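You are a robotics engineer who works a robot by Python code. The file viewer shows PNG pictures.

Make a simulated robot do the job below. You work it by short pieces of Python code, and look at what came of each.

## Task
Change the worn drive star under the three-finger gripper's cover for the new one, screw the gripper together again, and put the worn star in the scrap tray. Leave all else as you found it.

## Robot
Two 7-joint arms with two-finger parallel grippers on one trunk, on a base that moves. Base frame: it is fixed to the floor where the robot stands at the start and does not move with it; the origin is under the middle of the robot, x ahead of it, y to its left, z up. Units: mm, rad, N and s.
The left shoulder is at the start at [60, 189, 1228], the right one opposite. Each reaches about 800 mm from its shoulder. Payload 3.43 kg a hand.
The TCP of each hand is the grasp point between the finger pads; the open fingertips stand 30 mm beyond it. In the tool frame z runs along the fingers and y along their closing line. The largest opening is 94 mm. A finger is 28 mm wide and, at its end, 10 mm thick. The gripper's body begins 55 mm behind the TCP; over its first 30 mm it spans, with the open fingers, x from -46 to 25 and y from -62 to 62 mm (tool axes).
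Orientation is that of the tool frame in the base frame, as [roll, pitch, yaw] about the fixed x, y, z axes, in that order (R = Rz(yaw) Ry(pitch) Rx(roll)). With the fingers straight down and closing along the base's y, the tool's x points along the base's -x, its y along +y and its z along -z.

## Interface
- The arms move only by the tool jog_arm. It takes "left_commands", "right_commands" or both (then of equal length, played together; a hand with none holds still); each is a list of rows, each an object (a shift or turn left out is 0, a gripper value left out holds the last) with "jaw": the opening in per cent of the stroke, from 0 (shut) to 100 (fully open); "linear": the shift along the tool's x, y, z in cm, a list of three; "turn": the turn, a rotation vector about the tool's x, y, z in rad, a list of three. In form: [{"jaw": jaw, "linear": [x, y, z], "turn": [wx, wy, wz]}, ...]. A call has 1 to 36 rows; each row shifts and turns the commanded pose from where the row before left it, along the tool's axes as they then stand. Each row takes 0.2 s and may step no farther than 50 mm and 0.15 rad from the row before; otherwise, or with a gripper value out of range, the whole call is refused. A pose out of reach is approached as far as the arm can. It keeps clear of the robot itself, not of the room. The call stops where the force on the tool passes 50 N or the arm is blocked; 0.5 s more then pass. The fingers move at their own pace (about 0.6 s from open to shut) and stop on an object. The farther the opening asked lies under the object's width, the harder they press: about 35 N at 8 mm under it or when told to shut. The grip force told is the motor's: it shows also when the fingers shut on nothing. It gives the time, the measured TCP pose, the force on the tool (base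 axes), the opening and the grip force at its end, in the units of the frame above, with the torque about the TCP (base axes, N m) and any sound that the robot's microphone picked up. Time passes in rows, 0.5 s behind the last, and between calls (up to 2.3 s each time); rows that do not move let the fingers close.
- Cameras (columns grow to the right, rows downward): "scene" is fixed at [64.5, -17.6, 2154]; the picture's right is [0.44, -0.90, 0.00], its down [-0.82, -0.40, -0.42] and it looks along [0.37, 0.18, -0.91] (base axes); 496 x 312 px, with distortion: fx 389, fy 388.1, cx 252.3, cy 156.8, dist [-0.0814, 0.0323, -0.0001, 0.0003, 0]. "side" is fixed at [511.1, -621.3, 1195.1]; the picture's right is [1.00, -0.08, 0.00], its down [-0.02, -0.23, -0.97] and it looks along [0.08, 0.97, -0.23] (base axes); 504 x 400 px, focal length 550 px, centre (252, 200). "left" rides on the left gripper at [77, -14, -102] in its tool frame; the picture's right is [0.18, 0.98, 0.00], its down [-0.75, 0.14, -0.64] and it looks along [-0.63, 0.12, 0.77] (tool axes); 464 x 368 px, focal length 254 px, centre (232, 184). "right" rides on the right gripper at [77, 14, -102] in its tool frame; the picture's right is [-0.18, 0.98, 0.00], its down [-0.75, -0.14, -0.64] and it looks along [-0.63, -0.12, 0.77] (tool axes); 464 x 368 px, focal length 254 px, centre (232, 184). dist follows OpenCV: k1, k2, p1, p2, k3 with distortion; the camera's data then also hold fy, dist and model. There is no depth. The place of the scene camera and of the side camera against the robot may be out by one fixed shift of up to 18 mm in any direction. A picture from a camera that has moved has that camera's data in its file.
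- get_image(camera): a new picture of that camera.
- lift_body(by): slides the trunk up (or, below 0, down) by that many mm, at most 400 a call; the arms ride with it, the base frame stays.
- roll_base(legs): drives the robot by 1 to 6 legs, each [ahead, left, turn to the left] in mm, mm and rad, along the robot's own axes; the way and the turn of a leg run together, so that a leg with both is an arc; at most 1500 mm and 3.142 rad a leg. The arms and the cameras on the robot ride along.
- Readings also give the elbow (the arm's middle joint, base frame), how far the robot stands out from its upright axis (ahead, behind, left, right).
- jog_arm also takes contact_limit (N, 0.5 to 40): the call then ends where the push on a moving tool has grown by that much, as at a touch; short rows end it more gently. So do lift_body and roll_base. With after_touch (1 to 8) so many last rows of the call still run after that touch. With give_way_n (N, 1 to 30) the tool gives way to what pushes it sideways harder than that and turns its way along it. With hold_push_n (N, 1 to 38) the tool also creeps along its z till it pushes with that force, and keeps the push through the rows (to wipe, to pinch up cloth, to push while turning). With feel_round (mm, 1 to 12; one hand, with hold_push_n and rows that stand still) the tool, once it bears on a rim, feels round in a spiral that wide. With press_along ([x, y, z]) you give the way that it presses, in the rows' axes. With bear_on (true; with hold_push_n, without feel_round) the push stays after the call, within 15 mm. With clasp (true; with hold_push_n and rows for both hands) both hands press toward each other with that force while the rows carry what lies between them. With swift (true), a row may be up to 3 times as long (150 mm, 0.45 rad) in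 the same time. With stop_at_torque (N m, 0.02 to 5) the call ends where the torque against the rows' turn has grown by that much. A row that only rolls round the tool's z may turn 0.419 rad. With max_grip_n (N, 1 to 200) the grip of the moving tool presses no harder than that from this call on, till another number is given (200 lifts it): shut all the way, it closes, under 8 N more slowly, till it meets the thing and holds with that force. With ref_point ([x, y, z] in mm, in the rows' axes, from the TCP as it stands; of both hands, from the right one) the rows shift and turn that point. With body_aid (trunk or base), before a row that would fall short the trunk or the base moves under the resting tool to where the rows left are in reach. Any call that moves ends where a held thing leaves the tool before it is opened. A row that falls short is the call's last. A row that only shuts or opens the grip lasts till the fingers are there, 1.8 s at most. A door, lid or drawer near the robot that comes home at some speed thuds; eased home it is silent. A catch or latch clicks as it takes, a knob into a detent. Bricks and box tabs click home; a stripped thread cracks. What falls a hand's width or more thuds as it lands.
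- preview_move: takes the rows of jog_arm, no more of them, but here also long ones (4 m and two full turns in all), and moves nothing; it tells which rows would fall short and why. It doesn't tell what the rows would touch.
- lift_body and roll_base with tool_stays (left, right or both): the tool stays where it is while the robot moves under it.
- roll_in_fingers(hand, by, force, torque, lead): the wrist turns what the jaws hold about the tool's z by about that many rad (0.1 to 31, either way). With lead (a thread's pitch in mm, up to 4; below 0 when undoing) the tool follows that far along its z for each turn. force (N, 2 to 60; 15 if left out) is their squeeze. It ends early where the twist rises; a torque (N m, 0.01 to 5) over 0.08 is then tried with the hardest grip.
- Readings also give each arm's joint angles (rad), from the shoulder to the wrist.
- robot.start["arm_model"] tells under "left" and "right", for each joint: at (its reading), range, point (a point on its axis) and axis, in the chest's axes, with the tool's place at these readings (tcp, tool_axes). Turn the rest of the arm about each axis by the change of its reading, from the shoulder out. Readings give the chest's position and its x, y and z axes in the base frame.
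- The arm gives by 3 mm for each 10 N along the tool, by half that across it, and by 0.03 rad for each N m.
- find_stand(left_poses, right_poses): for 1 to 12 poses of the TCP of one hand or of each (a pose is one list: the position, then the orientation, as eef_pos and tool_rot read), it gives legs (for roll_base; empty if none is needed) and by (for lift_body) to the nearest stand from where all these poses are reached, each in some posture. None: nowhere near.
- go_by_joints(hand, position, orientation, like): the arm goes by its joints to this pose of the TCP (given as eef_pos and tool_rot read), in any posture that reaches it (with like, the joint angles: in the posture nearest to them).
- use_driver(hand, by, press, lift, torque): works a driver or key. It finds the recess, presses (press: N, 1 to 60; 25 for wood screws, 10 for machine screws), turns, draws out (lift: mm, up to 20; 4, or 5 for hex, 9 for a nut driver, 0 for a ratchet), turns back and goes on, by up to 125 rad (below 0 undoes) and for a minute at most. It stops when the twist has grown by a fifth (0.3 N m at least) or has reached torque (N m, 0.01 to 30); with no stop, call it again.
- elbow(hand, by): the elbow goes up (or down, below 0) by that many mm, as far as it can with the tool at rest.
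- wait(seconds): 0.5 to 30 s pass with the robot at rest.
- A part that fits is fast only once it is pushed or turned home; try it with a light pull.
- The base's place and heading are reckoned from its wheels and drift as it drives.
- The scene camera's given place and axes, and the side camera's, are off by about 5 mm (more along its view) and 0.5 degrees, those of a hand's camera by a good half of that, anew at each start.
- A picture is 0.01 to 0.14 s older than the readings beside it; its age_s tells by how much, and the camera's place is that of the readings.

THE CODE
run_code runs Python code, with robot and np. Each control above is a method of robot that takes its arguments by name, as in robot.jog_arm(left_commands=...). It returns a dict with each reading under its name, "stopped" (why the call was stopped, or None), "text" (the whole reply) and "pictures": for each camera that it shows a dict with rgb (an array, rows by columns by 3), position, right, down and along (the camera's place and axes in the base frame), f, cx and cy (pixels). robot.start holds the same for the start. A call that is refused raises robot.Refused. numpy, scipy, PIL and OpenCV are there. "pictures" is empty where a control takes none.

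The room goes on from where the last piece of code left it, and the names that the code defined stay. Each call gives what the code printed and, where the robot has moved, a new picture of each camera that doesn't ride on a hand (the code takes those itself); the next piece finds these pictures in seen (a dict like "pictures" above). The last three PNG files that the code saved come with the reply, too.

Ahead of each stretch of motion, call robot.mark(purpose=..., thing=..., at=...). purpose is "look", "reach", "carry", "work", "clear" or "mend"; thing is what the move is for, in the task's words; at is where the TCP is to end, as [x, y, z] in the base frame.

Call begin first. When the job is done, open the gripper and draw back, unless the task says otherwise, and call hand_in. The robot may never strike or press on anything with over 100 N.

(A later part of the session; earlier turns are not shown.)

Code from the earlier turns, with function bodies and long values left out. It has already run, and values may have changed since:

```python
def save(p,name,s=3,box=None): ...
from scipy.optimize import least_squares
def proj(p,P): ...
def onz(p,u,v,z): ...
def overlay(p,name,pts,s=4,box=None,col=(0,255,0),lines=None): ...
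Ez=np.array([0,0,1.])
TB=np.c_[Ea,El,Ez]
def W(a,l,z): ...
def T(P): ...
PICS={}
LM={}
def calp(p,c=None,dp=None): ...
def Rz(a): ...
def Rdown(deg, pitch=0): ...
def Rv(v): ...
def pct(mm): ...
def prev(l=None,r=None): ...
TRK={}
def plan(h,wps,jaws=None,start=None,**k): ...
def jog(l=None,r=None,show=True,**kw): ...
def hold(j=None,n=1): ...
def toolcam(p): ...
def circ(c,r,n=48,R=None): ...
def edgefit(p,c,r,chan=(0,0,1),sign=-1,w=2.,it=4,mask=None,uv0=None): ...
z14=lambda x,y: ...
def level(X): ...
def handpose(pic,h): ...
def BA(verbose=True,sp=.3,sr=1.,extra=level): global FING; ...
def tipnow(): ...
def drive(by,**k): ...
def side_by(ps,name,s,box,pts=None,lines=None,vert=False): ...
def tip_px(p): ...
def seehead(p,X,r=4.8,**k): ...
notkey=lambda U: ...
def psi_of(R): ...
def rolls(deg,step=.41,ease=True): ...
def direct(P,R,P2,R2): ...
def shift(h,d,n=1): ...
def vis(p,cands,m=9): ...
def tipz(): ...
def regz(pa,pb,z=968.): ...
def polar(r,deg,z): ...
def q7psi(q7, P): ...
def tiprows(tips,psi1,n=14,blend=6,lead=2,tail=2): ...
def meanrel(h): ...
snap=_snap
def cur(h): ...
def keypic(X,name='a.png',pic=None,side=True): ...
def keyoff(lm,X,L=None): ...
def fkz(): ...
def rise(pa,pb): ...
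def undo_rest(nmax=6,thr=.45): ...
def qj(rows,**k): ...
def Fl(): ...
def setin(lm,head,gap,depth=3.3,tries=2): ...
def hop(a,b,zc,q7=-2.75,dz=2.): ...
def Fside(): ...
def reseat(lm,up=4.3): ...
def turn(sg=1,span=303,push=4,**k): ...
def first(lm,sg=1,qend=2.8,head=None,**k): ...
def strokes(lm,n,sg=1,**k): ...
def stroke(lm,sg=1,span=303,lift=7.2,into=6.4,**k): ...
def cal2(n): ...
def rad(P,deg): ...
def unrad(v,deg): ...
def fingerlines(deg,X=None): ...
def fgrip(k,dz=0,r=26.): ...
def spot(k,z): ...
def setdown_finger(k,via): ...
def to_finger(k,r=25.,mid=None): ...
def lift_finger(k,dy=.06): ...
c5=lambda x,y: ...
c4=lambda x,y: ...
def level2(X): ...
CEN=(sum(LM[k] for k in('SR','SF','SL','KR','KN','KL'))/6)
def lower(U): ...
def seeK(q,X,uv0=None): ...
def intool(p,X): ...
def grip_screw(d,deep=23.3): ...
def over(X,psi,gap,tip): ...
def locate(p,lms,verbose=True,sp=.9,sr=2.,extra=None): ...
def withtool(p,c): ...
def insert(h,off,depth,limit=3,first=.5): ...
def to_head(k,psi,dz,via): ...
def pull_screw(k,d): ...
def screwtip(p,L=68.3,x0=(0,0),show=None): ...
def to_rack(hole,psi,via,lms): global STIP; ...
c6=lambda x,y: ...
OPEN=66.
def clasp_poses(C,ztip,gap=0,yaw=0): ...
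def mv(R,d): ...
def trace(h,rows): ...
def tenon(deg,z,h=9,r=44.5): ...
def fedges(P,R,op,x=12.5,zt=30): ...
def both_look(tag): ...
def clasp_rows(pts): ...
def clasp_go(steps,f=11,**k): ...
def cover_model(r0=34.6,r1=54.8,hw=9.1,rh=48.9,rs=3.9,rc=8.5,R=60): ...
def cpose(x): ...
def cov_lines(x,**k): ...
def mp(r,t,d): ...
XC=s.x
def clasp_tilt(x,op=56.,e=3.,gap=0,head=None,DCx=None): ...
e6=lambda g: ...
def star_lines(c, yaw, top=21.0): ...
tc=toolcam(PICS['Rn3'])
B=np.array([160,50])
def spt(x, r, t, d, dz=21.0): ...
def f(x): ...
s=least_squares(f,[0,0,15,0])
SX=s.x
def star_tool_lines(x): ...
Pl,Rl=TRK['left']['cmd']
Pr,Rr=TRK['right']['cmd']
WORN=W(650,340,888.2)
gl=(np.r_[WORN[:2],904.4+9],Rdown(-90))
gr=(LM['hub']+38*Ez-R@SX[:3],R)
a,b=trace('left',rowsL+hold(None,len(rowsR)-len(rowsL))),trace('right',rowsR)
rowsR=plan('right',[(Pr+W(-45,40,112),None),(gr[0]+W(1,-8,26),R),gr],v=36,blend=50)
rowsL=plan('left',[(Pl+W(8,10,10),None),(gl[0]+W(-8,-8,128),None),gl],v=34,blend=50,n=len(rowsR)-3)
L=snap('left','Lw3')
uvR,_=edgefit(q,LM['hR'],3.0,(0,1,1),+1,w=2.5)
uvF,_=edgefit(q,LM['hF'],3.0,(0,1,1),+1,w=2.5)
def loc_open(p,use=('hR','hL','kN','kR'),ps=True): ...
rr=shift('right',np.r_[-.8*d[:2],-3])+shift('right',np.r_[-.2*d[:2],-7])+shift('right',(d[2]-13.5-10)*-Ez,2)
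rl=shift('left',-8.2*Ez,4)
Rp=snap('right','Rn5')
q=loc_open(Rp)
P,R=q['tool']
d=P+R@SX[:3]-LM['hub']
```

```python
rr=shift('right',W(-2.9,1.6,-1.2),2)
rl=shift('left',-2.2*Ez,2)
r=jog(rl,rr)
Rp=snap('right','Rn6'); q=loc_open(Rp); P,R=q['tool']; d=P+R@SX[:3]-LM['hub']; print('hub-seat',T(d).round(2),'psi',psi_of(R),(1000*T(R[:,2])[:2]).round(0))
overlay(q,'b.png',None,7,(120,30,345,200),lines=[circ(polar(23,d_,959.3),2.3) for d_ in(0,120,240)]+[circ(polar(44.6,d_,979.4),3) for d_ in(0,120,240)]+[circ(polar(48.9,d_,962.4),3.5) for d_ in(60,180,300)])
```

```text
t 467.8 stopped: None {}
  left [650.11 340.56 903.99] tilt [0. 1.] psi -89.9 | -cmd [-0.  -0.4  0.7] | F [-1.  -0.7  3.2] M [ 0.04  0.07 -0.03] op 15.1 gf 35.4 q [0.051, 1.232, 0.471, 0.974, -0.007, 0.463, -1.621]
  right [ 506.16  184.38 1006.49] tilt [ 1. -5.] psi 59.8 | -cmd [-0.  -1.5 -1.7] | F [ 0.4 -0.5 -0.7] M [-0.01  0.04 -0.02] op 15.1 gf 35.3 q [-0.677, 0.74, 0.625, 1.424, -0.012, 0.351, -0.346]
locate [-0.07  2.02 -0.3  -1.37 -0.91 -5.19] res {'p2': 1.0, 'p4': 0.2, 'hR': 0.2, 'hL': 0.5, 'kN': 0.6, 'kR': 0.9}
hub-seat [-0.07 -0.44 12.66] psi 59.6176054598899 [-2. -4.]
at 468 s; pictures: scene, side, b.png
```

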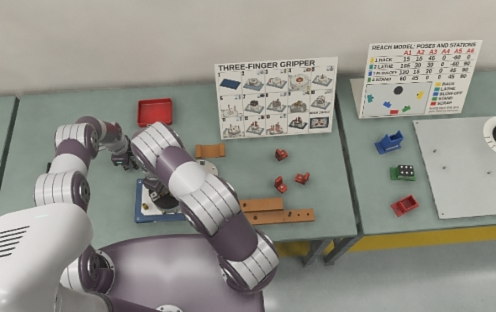

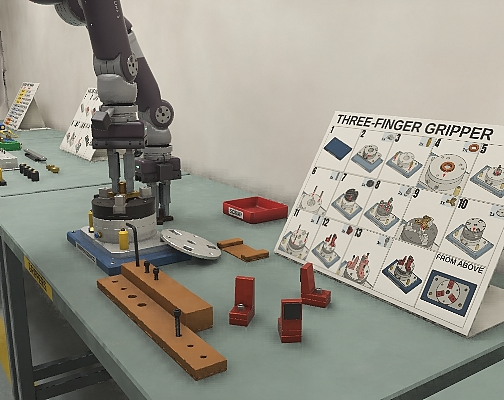

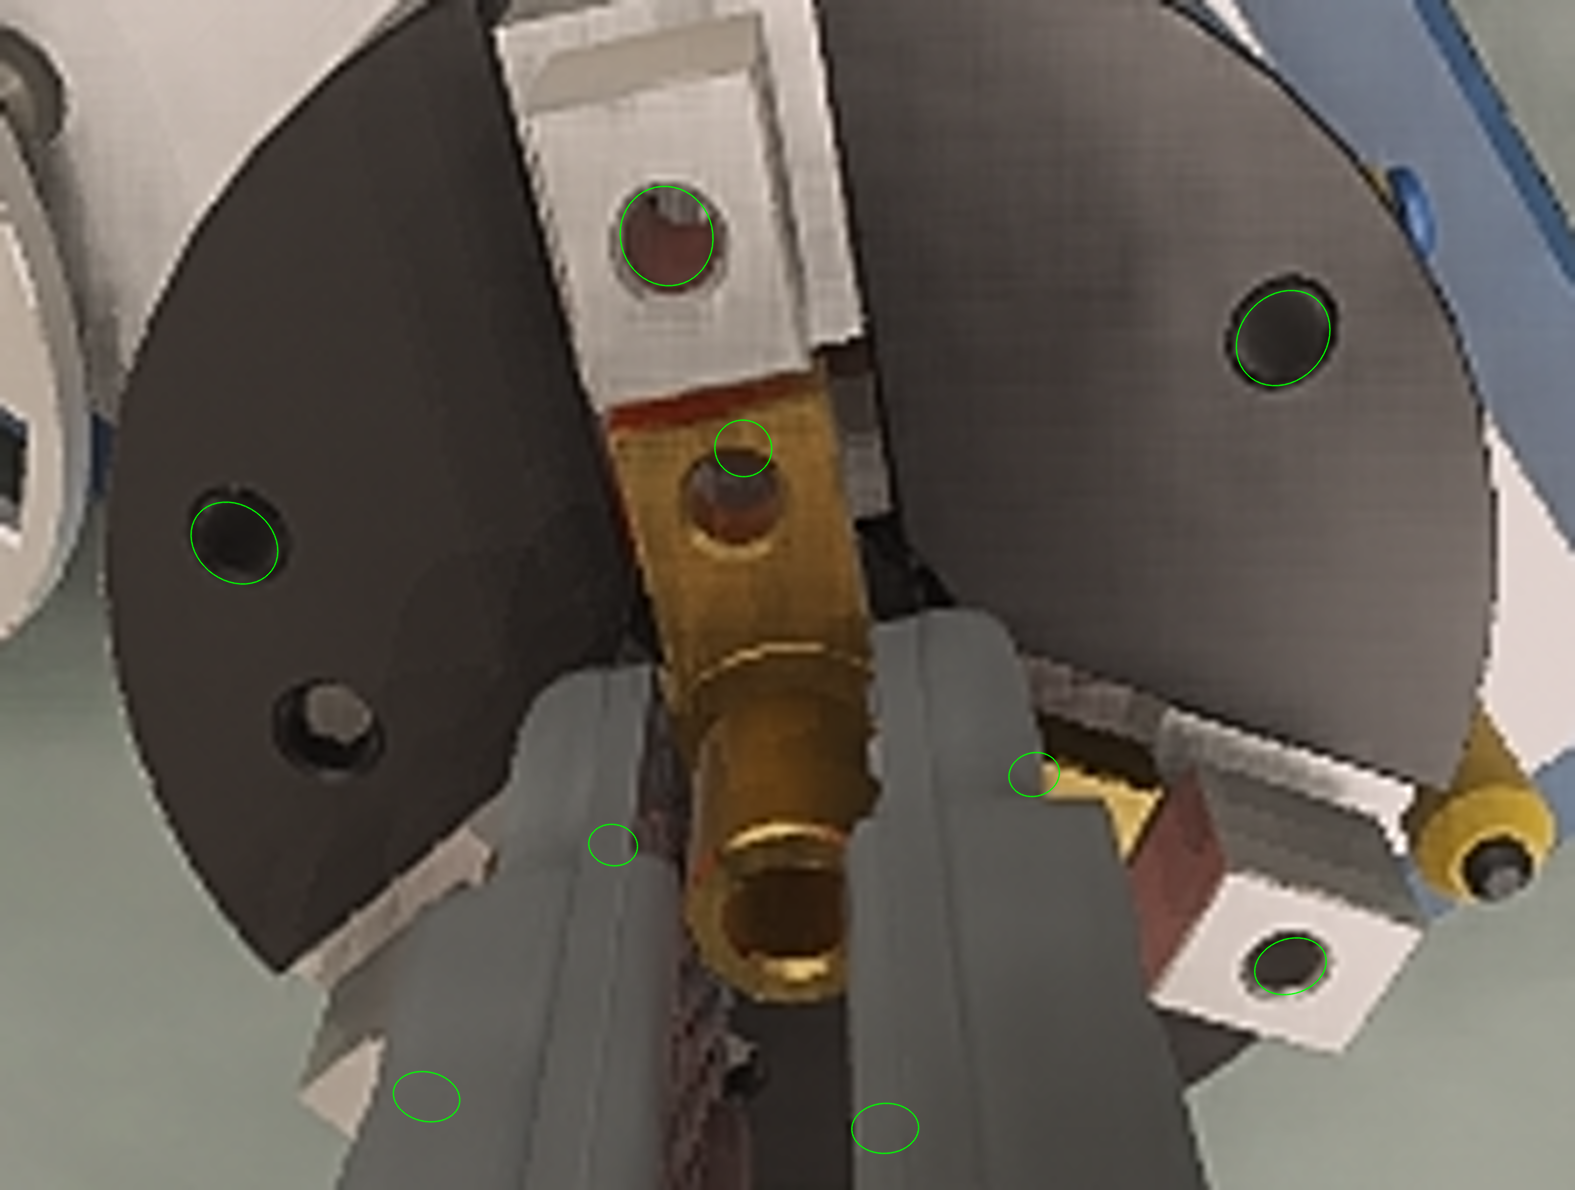

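```python
robot.mark(purpose='carry',thing='new drive star, onto the jaw pins',at=(cur('right')[0]-12.6*Ez).tolist())
r=jog(None,shift('right',W(0,.2,-3))+shift('right',-13.5*Ez,5),contact_limit=4)
Rp=snap('right','Rn7'); q=loc_open(Rp); P,R=q['tool']; d=P+R@SX[:3]-LM['hub']; print('hub-seat',T(d).round(2),'psi',psi_of(R),(1000*T(R[:,2])[:2]).round(0))
overlay(q,'b.png',None,7,(120,30,345,200),lines=[circ(polar(23,d_,959.3),2.3) for d_ in(0,120,240)])
```

```text
t 469.0 stopped: stopped in row 3 (right hand): the force on the tool changed by as much as was asked; the commanded pose now lies on the row's line, as far along as the tool got {'stopped in row 3 (right hand)': "the force on the tool changed by as much as was asked; the commanded pose now lies on the row's line, as far along as the tool got"}
  right [ 506.11  186.07 1001.8 ] tilt [ 1. -4.] psi 59.9 | -cmd [0. 0. 0.] | F [ 2.1 -0.4 -1.4] M [ 0.02 -0.05  0.02] op 15.1 gf 35.1 q [-0.679, 0.752, 0.627, 1.415, -0.012, 0.346, -0.344]
locate [ 0.62  1.67 -0.41 -1.41  1.22 -1.7 ] res {'p2': 0.3, 'p4': 0.3, 'hR': 0.4, 'hL': 0.2, 'kN': 0.6, 'kR': 0.3}
hub-seat [-0.11  0.67  8.34] psi 59.756461146594205 [ 1. -4.]
at 469 s; pictures: scene, side, b.png
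```

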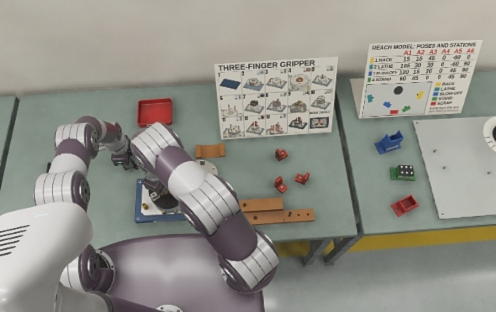

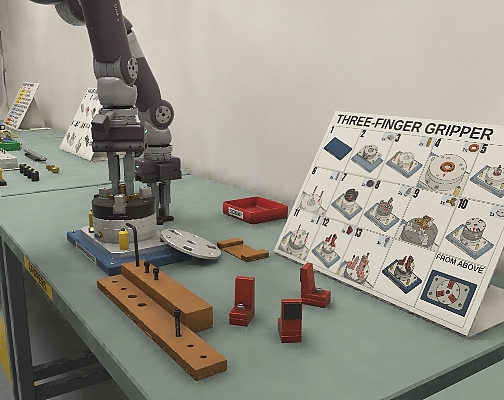

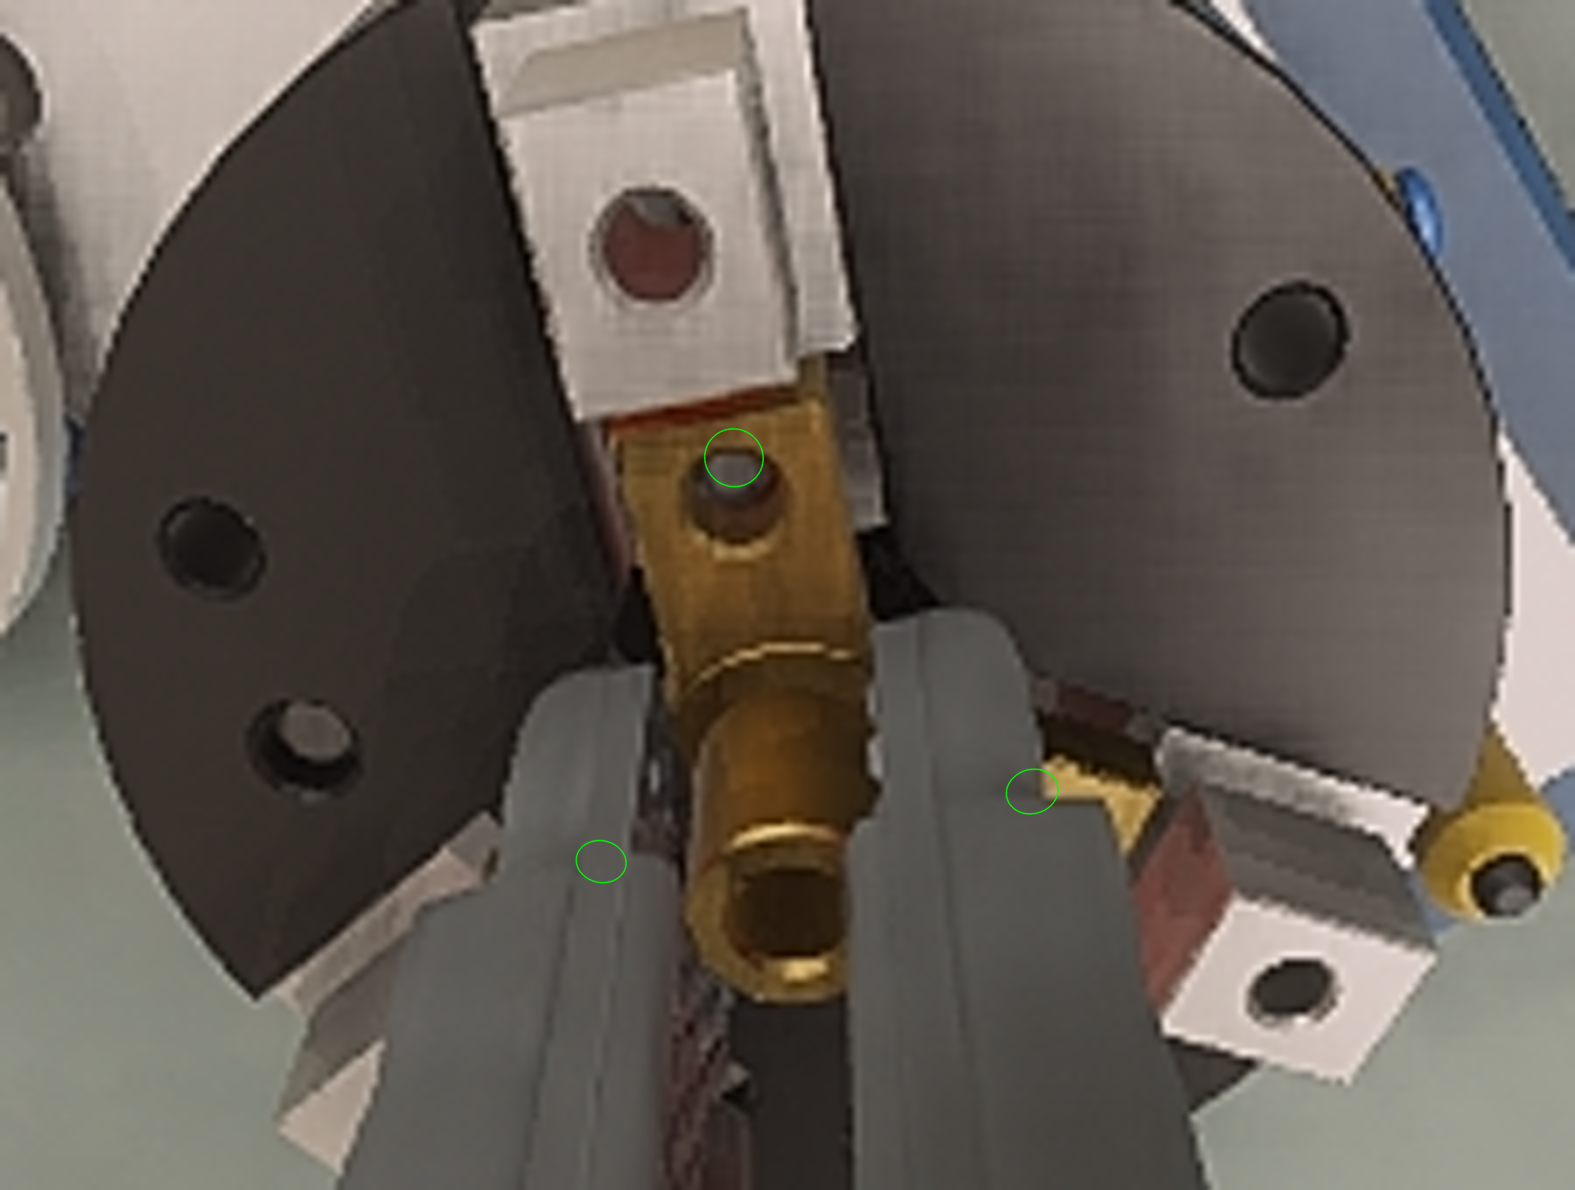

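```python
r=jog(None,shift('right',W(.35,-.65,-.3))+shift('right',-10.5*Ez,5),contact_limit=5)
Rp=snap('right','Rn8'); q=loc_open(Rp); P,R=q['tool']; d=P+R@SX[:3]-LM['hub']; print('hub-seat',T(d).round(2),'psi',psi_of(R),(1000*T(R[:,2])[:2]).round(0))
overlay(q,'b.png',None,7,(120,30,345,200),lines=[circ(polar(23,d_,959.3),2.3) for d_ in(0,120,240)])
```

```text
t 470.9 stopped: stopped in row 6 (right hand): the force on the tool changed by as much as was asked; the commanded pose now lies on the row's line, as far along as the tool got {'stopped in row 6 (right hand)': "the force on the tool changed by as much as was asked; the commanded pose now lies on the row's line, as far along as the tool got"}
  right [506.52 185.45 993.13] tilt [ 0. -3.] psi 59.8 | -cmd [0. 0. 0.] | F [ 0.9  1.1 -1.2] M [ 0.04 -0.02 -0.03] op 15.1 gf 35.3 q [-0.677, 0.777, 0.63, 1.4, -0.012, 0.333, -0.347]
locate [ 0.3   2.48  0.51 -6.84 -0.15 -1.7 ] res {'p2': 0.6, 'p4': 0.1, 'hR': 0.8, 'hL': 0.4, 'kN': 0.1, 'kR': 0.3}
hub-seat [ 0.29  0.45 -0.8 ] psi 59.69372363780945 [-5. -7.]
at 471 s; pictures: scene, side, b.png
```

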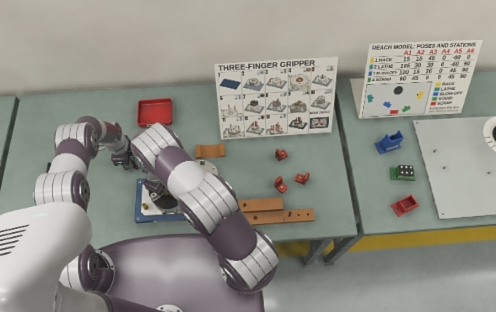

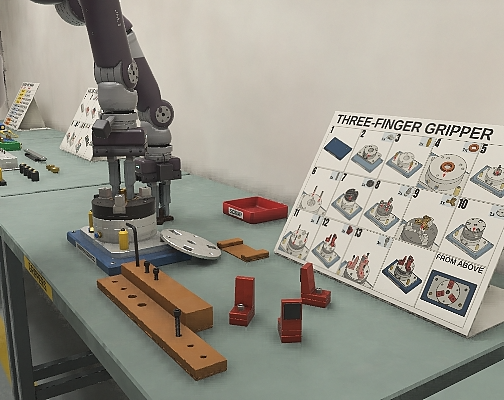

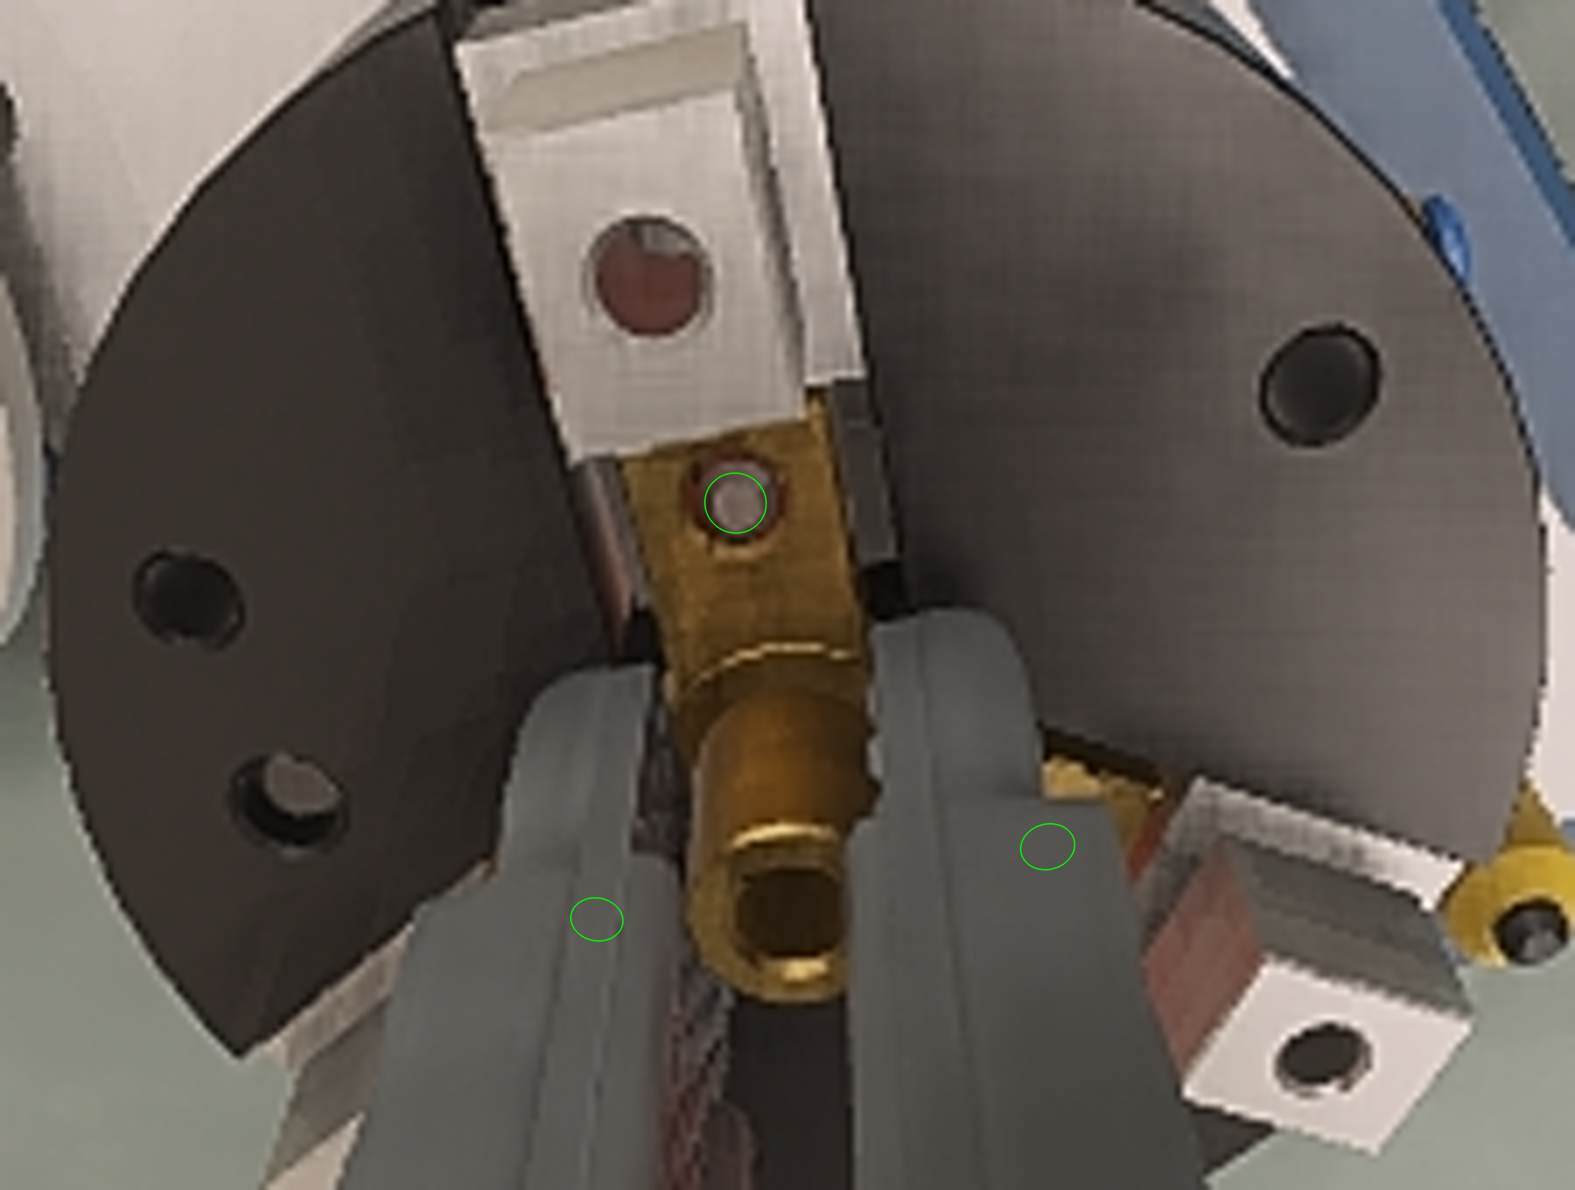

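```python
qL=calp(PICS['Lc3'])
print('rest near edge',[T(onz(qL,u/3,v/3,860)).round(1) for u,v in((1388,22),(1115,447))],[T(onz(qL,u/3,v/3,875)).round(1) for u,v in((1180,385),(1135,470),(1345,506))])
qR=calp(PICS['Rc0']); print('blue corner',T(onz(qR,341/3,112/3,880.6)).round(1),'flange',[T(onz(qR,u/3,v/3,892)).round(1) for u,v in((470,205),(444,262))],'rest',[T(onz(qR,u/3,v/3,860)).round(1) for u,v in((186,290),)])
def boxpts(x0,x1,y0,y1,z0,z1,s=4):
    g=np.meshgrid(*[np.linspace(a,b,max(2,int((b-a)/s)+1)) for a,b in((x0,x1),(y0,y1),(z0,z1))],indexing='ij'); X=np.stack(g,-1)
    m=np.zeros(X.shape[:3],bool); m[[0,-1]]=True; m[:,[0,-1]]=True; m[:,:,[0,-1]]=True; return X[m]
def handpts(h,op):
    o=op/2; yc=-14 if h=='left' else 14
    parts={'tip':np.vstack([boxpts(-12.7,12.7,o,o+10.5,5,30,2),boxpts(-12.7,12.7,-o-10.5,-o,5,30,2)]),'finger':np.vstack([boxpts(-14,14,o,o+18,-55,5),boxpts(-14,14,-o-18,-o,-55,5)]),
           'body':boxpts(-46,25,-62,62,-110,-55),'cam':boxpts(55,99,yc-22,yc+22,-124,-80)}
    return parts
def dbox(X,lo,hi):
    d=np.maximum(np.array(lo)-X,X-np.array(hi)); return np.linalg.norm(np.clip(d,0,None),axis=1)+np.minimum(d.max(1),0)
def dcyl(X,c,r,z):
    d=np.c_[np.hypot(X[:,0]-c[0],X[:,1]-c[1])-r,X[:,2]-z]; return np.linalg.norm(np.clip(d,0,None),axis=1)+np.minimum(d.max(1),0)
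CB=T(CEN)
OBST={'bench':lambda X:X[:,2]-860,'body':lambda X:dcyl(X,CB,60.5,962.4),'tenons':lambda X:dcyl(X,CB,55,980.5),'blue':lambda X:dbox(X,(428,61.5,800),(585,309,881)),'flange':lambda X:dbox(X,(450,84,800),(564,286,893)),
      'rest':lambda X:dbox(X,(652,-12,800),(694,104,876)),'rack':lambda X:dbox(X,(397,-175,800),(477,25,910)),'key':lambda X:dbox(X,(450,0,800),(464,45,960)),'worn':lambda X:dcyl(X,(650,339),32,889),
      'poster':lambda X:np.where(X[:,1]<35,(727+(X[:,2]-860)*.544-X[:,0])*.88,99)}
def clear(h,rows,op,skip=(),start=None):
    P,R=start or TRK[h]['cmd']; best={}; parts=handpts(h,op)
    for i,r in enumerate(rows):
        d=np.array(r.get('linear',[0,0,0]))*10; w=np.array(r.get('turn',[0,0,0]),float)
        for t in(.5,1):
            P2,R2=P+R@d*t,R@Rv(w*t)
            for pn,pts in parts.items():
                X=(P2+pts@R2.T)@TB
                for on,fn in OBST.items():
                    if on in skip: continue
                    v=fn(X).min()
                    if v<best.get((pn,on),(25,))[0]: best[(pn,on)]=(round(float(v),1),i)
        P,R=P2,R2
    print(h,best); return P,R
def tippose(a,l,z,psi,pit): R=Rdown(psi,pit); return (W(a,l,z)-30*R[:,2],R)
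Pl,Rl=TRK['left']['cmd']
rowsL=hold(pct(28),2)+plan('left',[(Pl+38*Ez,None),tippose(648,215,920,-172,11),tippose(606,172,900,-180,15),tippose(601,168,866,-180,15)],jaws=[(1.15,0.)],v=30,blend=25)
e=clear('left',rowsL[:5],28); e=clear('left',rowsL[5:],0,start=e)
push=plan('left',[tippose(601,105,866,-180,15),tippose(599,68,862,-180,0)],start=e,v=8,w=.06,blend=10)
clear('left',push,0,start=e); print(len(rowsL),len(push)); _=prev(rowsL+[{'linear':(e[1].T@W(0,-63,0)/10).tolist()}],None)
```

```text
rest near edge [array([660.6,  71.4, 860. ]), array([661.5,  -6.2, 860. ])] [array([654.5,  16.3, 875. ]), array([657. ,  -2.5, 875. ]), array([704.4,  -2.6, 875. ])]
blue corner [582.1  62.3 880.6] flange [array([555.7,  85.3, 892. ]), array([567.3,  97. , 892. ])] rest [array([660. ,  99.5, 860. ])]
left {('tip', 'bench'): (13.3, 1), ('tip', 'worn'): (-15.7, 1), ('finger', 'worn'): (9.3, 1)}
left {('tip', 'worn'): (23.1, 0), ('tip', 'blue'): (3.7, 13), ('tip', 'bench'): (2.7, 13), ('body', 'body'): (11.5, 13), ('body', 'tenons'): (17.0, 13), ('tip', 'body'): (21.9, 13), ('finger', 'blue'): (15.6, 13), ('tip', 'flange'): (24.7, 13)}
left {('tip', 'bench'): (2.0, 14), ('tip', 'body'): (22.1, 0), ('tip', 'blue'): (1.3, 14), ('tip', 'flange'): (22.6, 13), ('finger', 'blue'): (6.0, 14), ('body', 'body'): (8.8, 11), ('body', 'tenons'): (14.3, 11), ('finger', 'flange'): (21.0, 14)}
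19 15
20 0 left hand would fall short: row 16, 17, 18, 19, 20 (row 16: the arm would meet the other arm; short by 15.0 mm and 0.052 rad; no clear posture reaches the last pose from here; it does with the base 0.0 mm ahead and -100.0 to the left and the trunk moved by -150.0; with body_aid the robot looks for a place from which the rows are in reach)
at 471 s; pictures: scene, side
```

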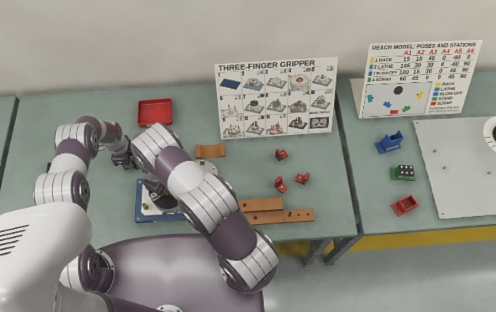

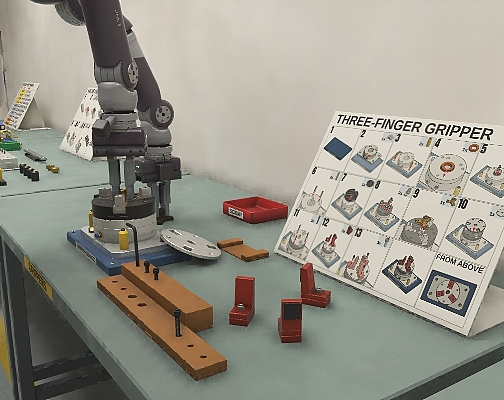

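```python
WORNGRIP=cur('left')
robot.mark(purpose='clear',thing='new drive star (seated) and worn star (on the bench)',at=(cur('right')[0]+42*Ez).tolist())
rl=hold(pct(26),2)+sum([shift('left',d*Ez) for d in(6,14,14,6)],[]); rr=hold(pct(26),2)+sum([shift('right',d*Ez) for d in(6,14,14,8)],[])
r=jog(rl,rr)
Rp=snap('right','Rn9'); L=snap('left','Lw4'); q=loc_open(Rp)
overlay(q,'b.png',None,8,(140,30,335,200),lines=star_lines(LM['hub'],0)); save(Rp,'c.png',8,(140,30,335,200)); save(L,'a.png',5,(140,30,335,200))
```

```text
t 472.7 stopped: None {}
  left [650.64 340.25 944.14] tilt [0. 2.] psi -89.9 | -cmd [ 0.5 -0.6  0.7] | F [ 0.1 -0.9 -0.2] M [-0.01 -0.    0.05] op 26.0 gf 0.1 q [0.049, 1.093, 0.496, 1.072, -0.003, 0.48, -1.623]
  right [ 505.78  184.28 1036.01] tilt [ 1. -3.] psi 59.9 | -cmd [-0.4 -0.6  0.4] | F [ 0.6 -0.2  0.4] M [-0.01  0.03 -0.04] op 26.5 gf 0.1 q [-0.675, 0.656, 0.614, 1.478, -0.009, 0.391, -0.351]
locate [ 0.61 -0.04  0.57 -3.22  3.67  0.49] res {'p2': 0.5, 'p4': 0.1, 'hR': 0.4, 'hL': 0.7, 'kN': 0.1, 'kR': 0.5}
at 473 s; pictures: scene, side, b.png, c.png, a.png
```

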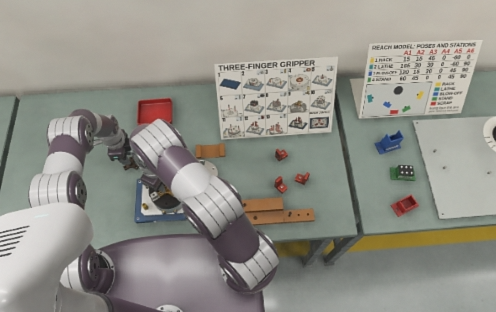

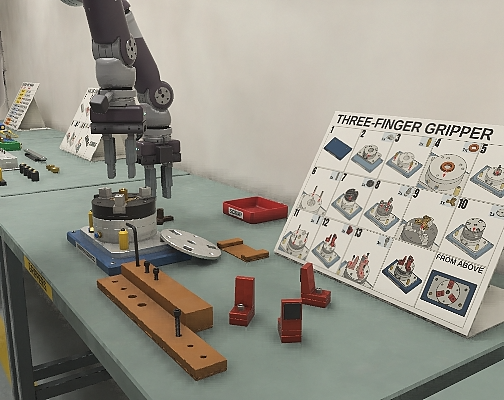

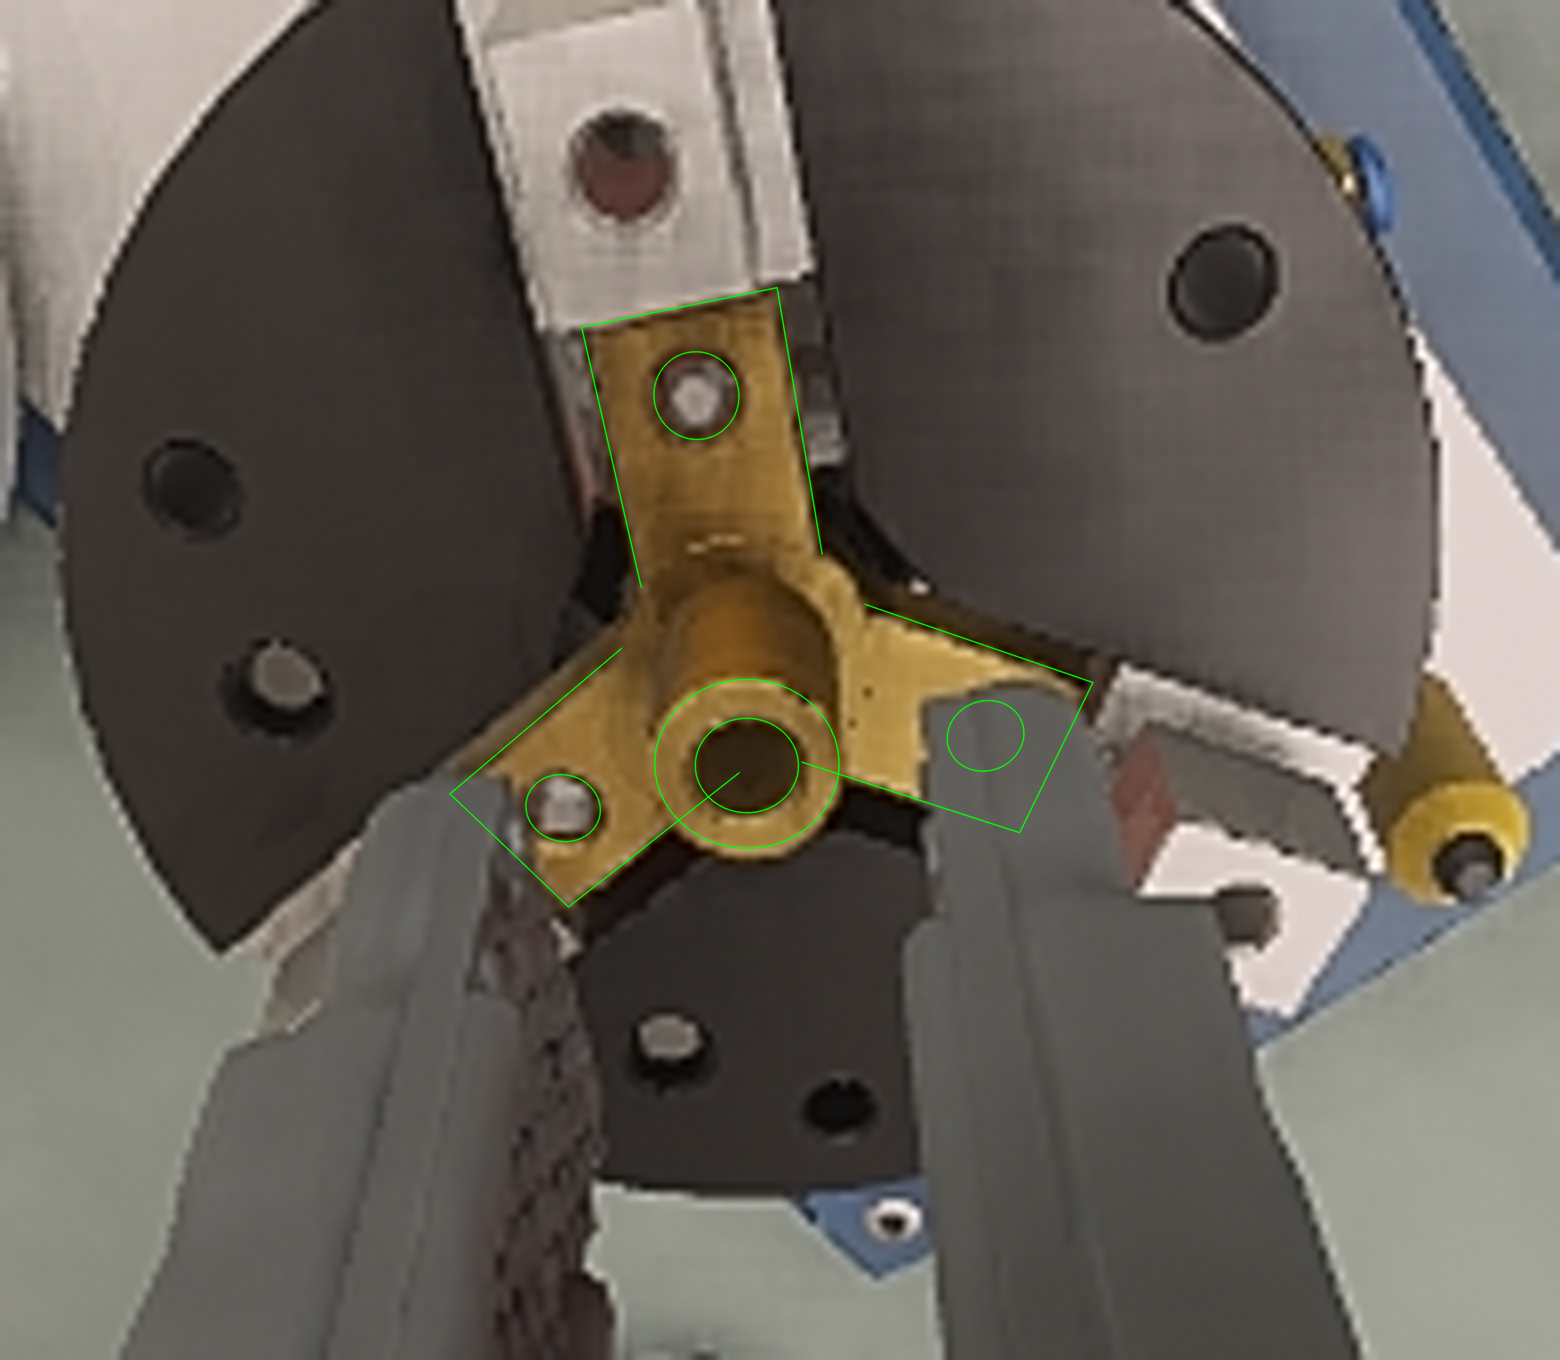

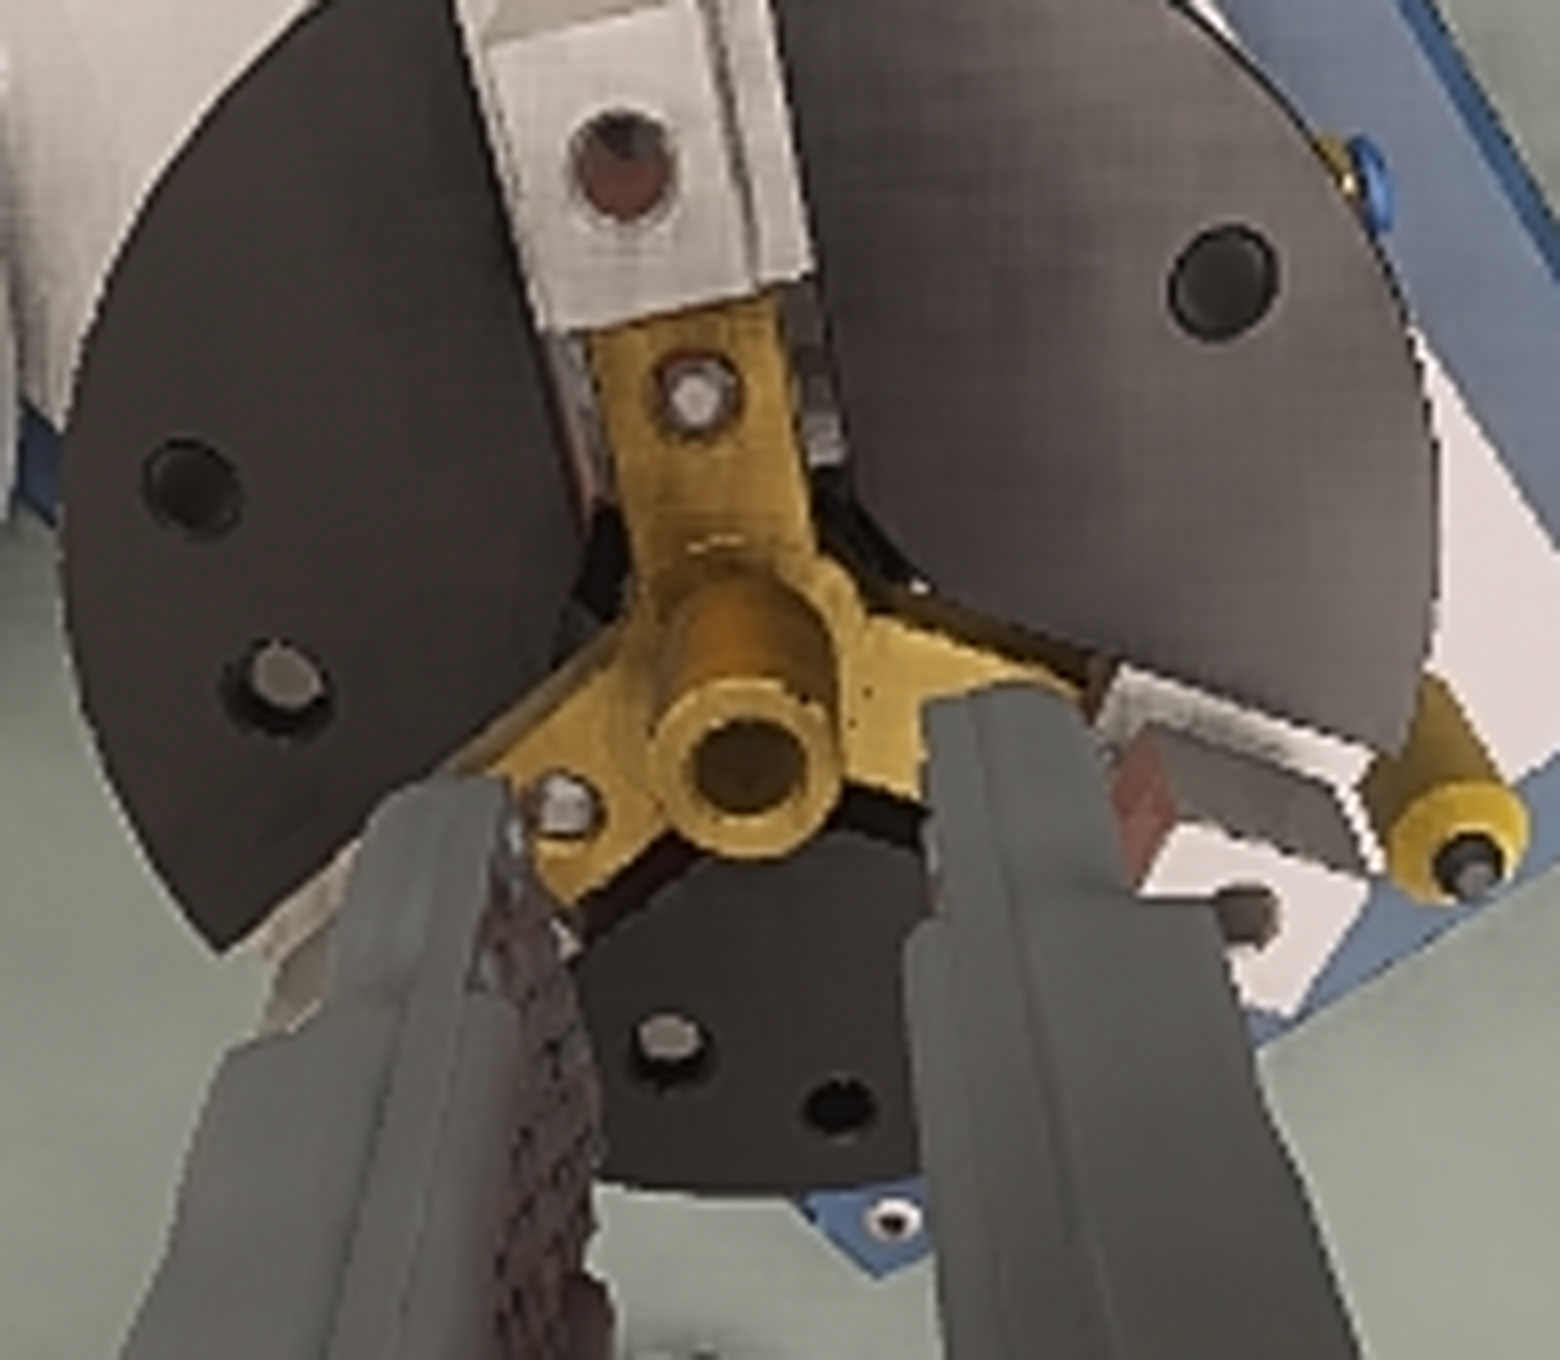

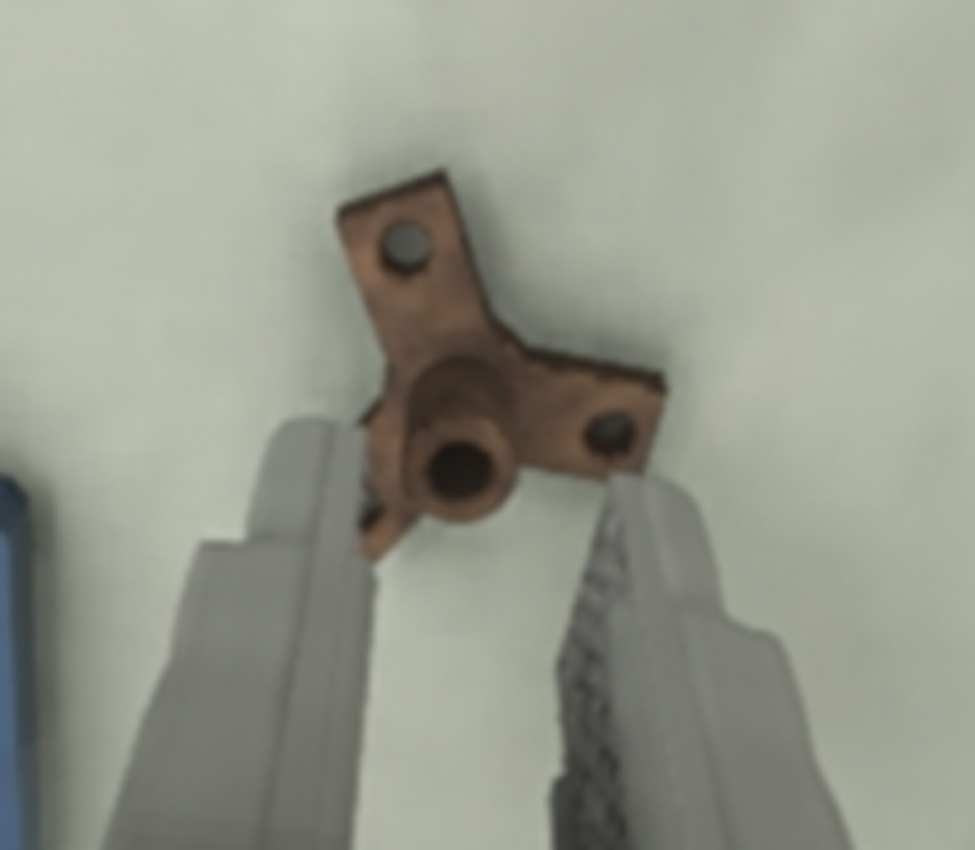

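```python
Pl,Rl=TRK['left']['cmd']; Pr,Rr=TRK['right']['cmd']
rowsL=plan('left',[tippose(650,222,922,-172,11),tippose(607,174,902,-180,15),tippose(601,167,866.5,-180,15)],jaws=[(.15,0.)],v=26,blend=25)
rowsR=plan('right',[(W(545,-20,1040),Rdown(80)),(W(578,-140,985),Rdown(90))],jaws=[(.3,pct(OPEN))],v=34,blend=40)
clear('left',rowsL,5); clear('right',rowsR,66); print(len(rowsL),len(rowsR))
r=prev(rowsL,rowsR)
if r['text'].startswith('every'):
    robot.mark(purpose='mend',thing='cover that slipped: go behind it to push it flat onto the bench',at=tippose(601,167,866.5,-180,15)[0].tolist())
    r=jog(rowsL,rowsR)
    L=snap('left','Lp0'); Rp=snap('right','Rp0'); S=snap('side','Sp0')
    overlay(calp(L),'a.png',None,3,lines=cov_lines(XC)); save(Rp,'b.png',2); overlay(calp(S),'c.png',None,7,(90,150,290,320),lines=cov_lines(XC))
```

```text
left {('tip', 'worn'): (24.5, 0), ('tip', 'blue'): (3.7, 16), ('body', 'tenons'): (17.0, 16), ('tip', 'bench'): (3.2, 16), ('tip', 'body'): (21.8, 16), ('body', 'body'): (11.5, 16), ('finger', 'blue'): (16.0, 16), ('tip', 'flange'): (24.7, 16)}
right {}
17 12
17 12 every row is in reach
t 477.2 stopped: None {}
  left [609.56 167.12 895.61] tilt [-255.    5.] psi -179.9 | -cmd [0.7 0.1 0. ] | F [0.  0.1 0.1] M [-0.   -0.01 -0.01] op 0.0 gf 25.3 q [-0.312, 1.398, 0.34, 0.808, 0.098, 0.843, -2.909]
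  right [ 577.15 -142.44  985.8 ] tilt [-2.  1.] psi 89.9 | -cmd [-0.6 -1.6  0.5] | F [-0.4  0.7 -0.7] M [ 0.01  0.03 -0.01] op 66.1 gf 0.0 q [0.208, 0.749, 0.663, 1.421, 0.003, 0.307, -1.77]
at 477 s; pictures: scene, side, a.png, b.png, c.png
```

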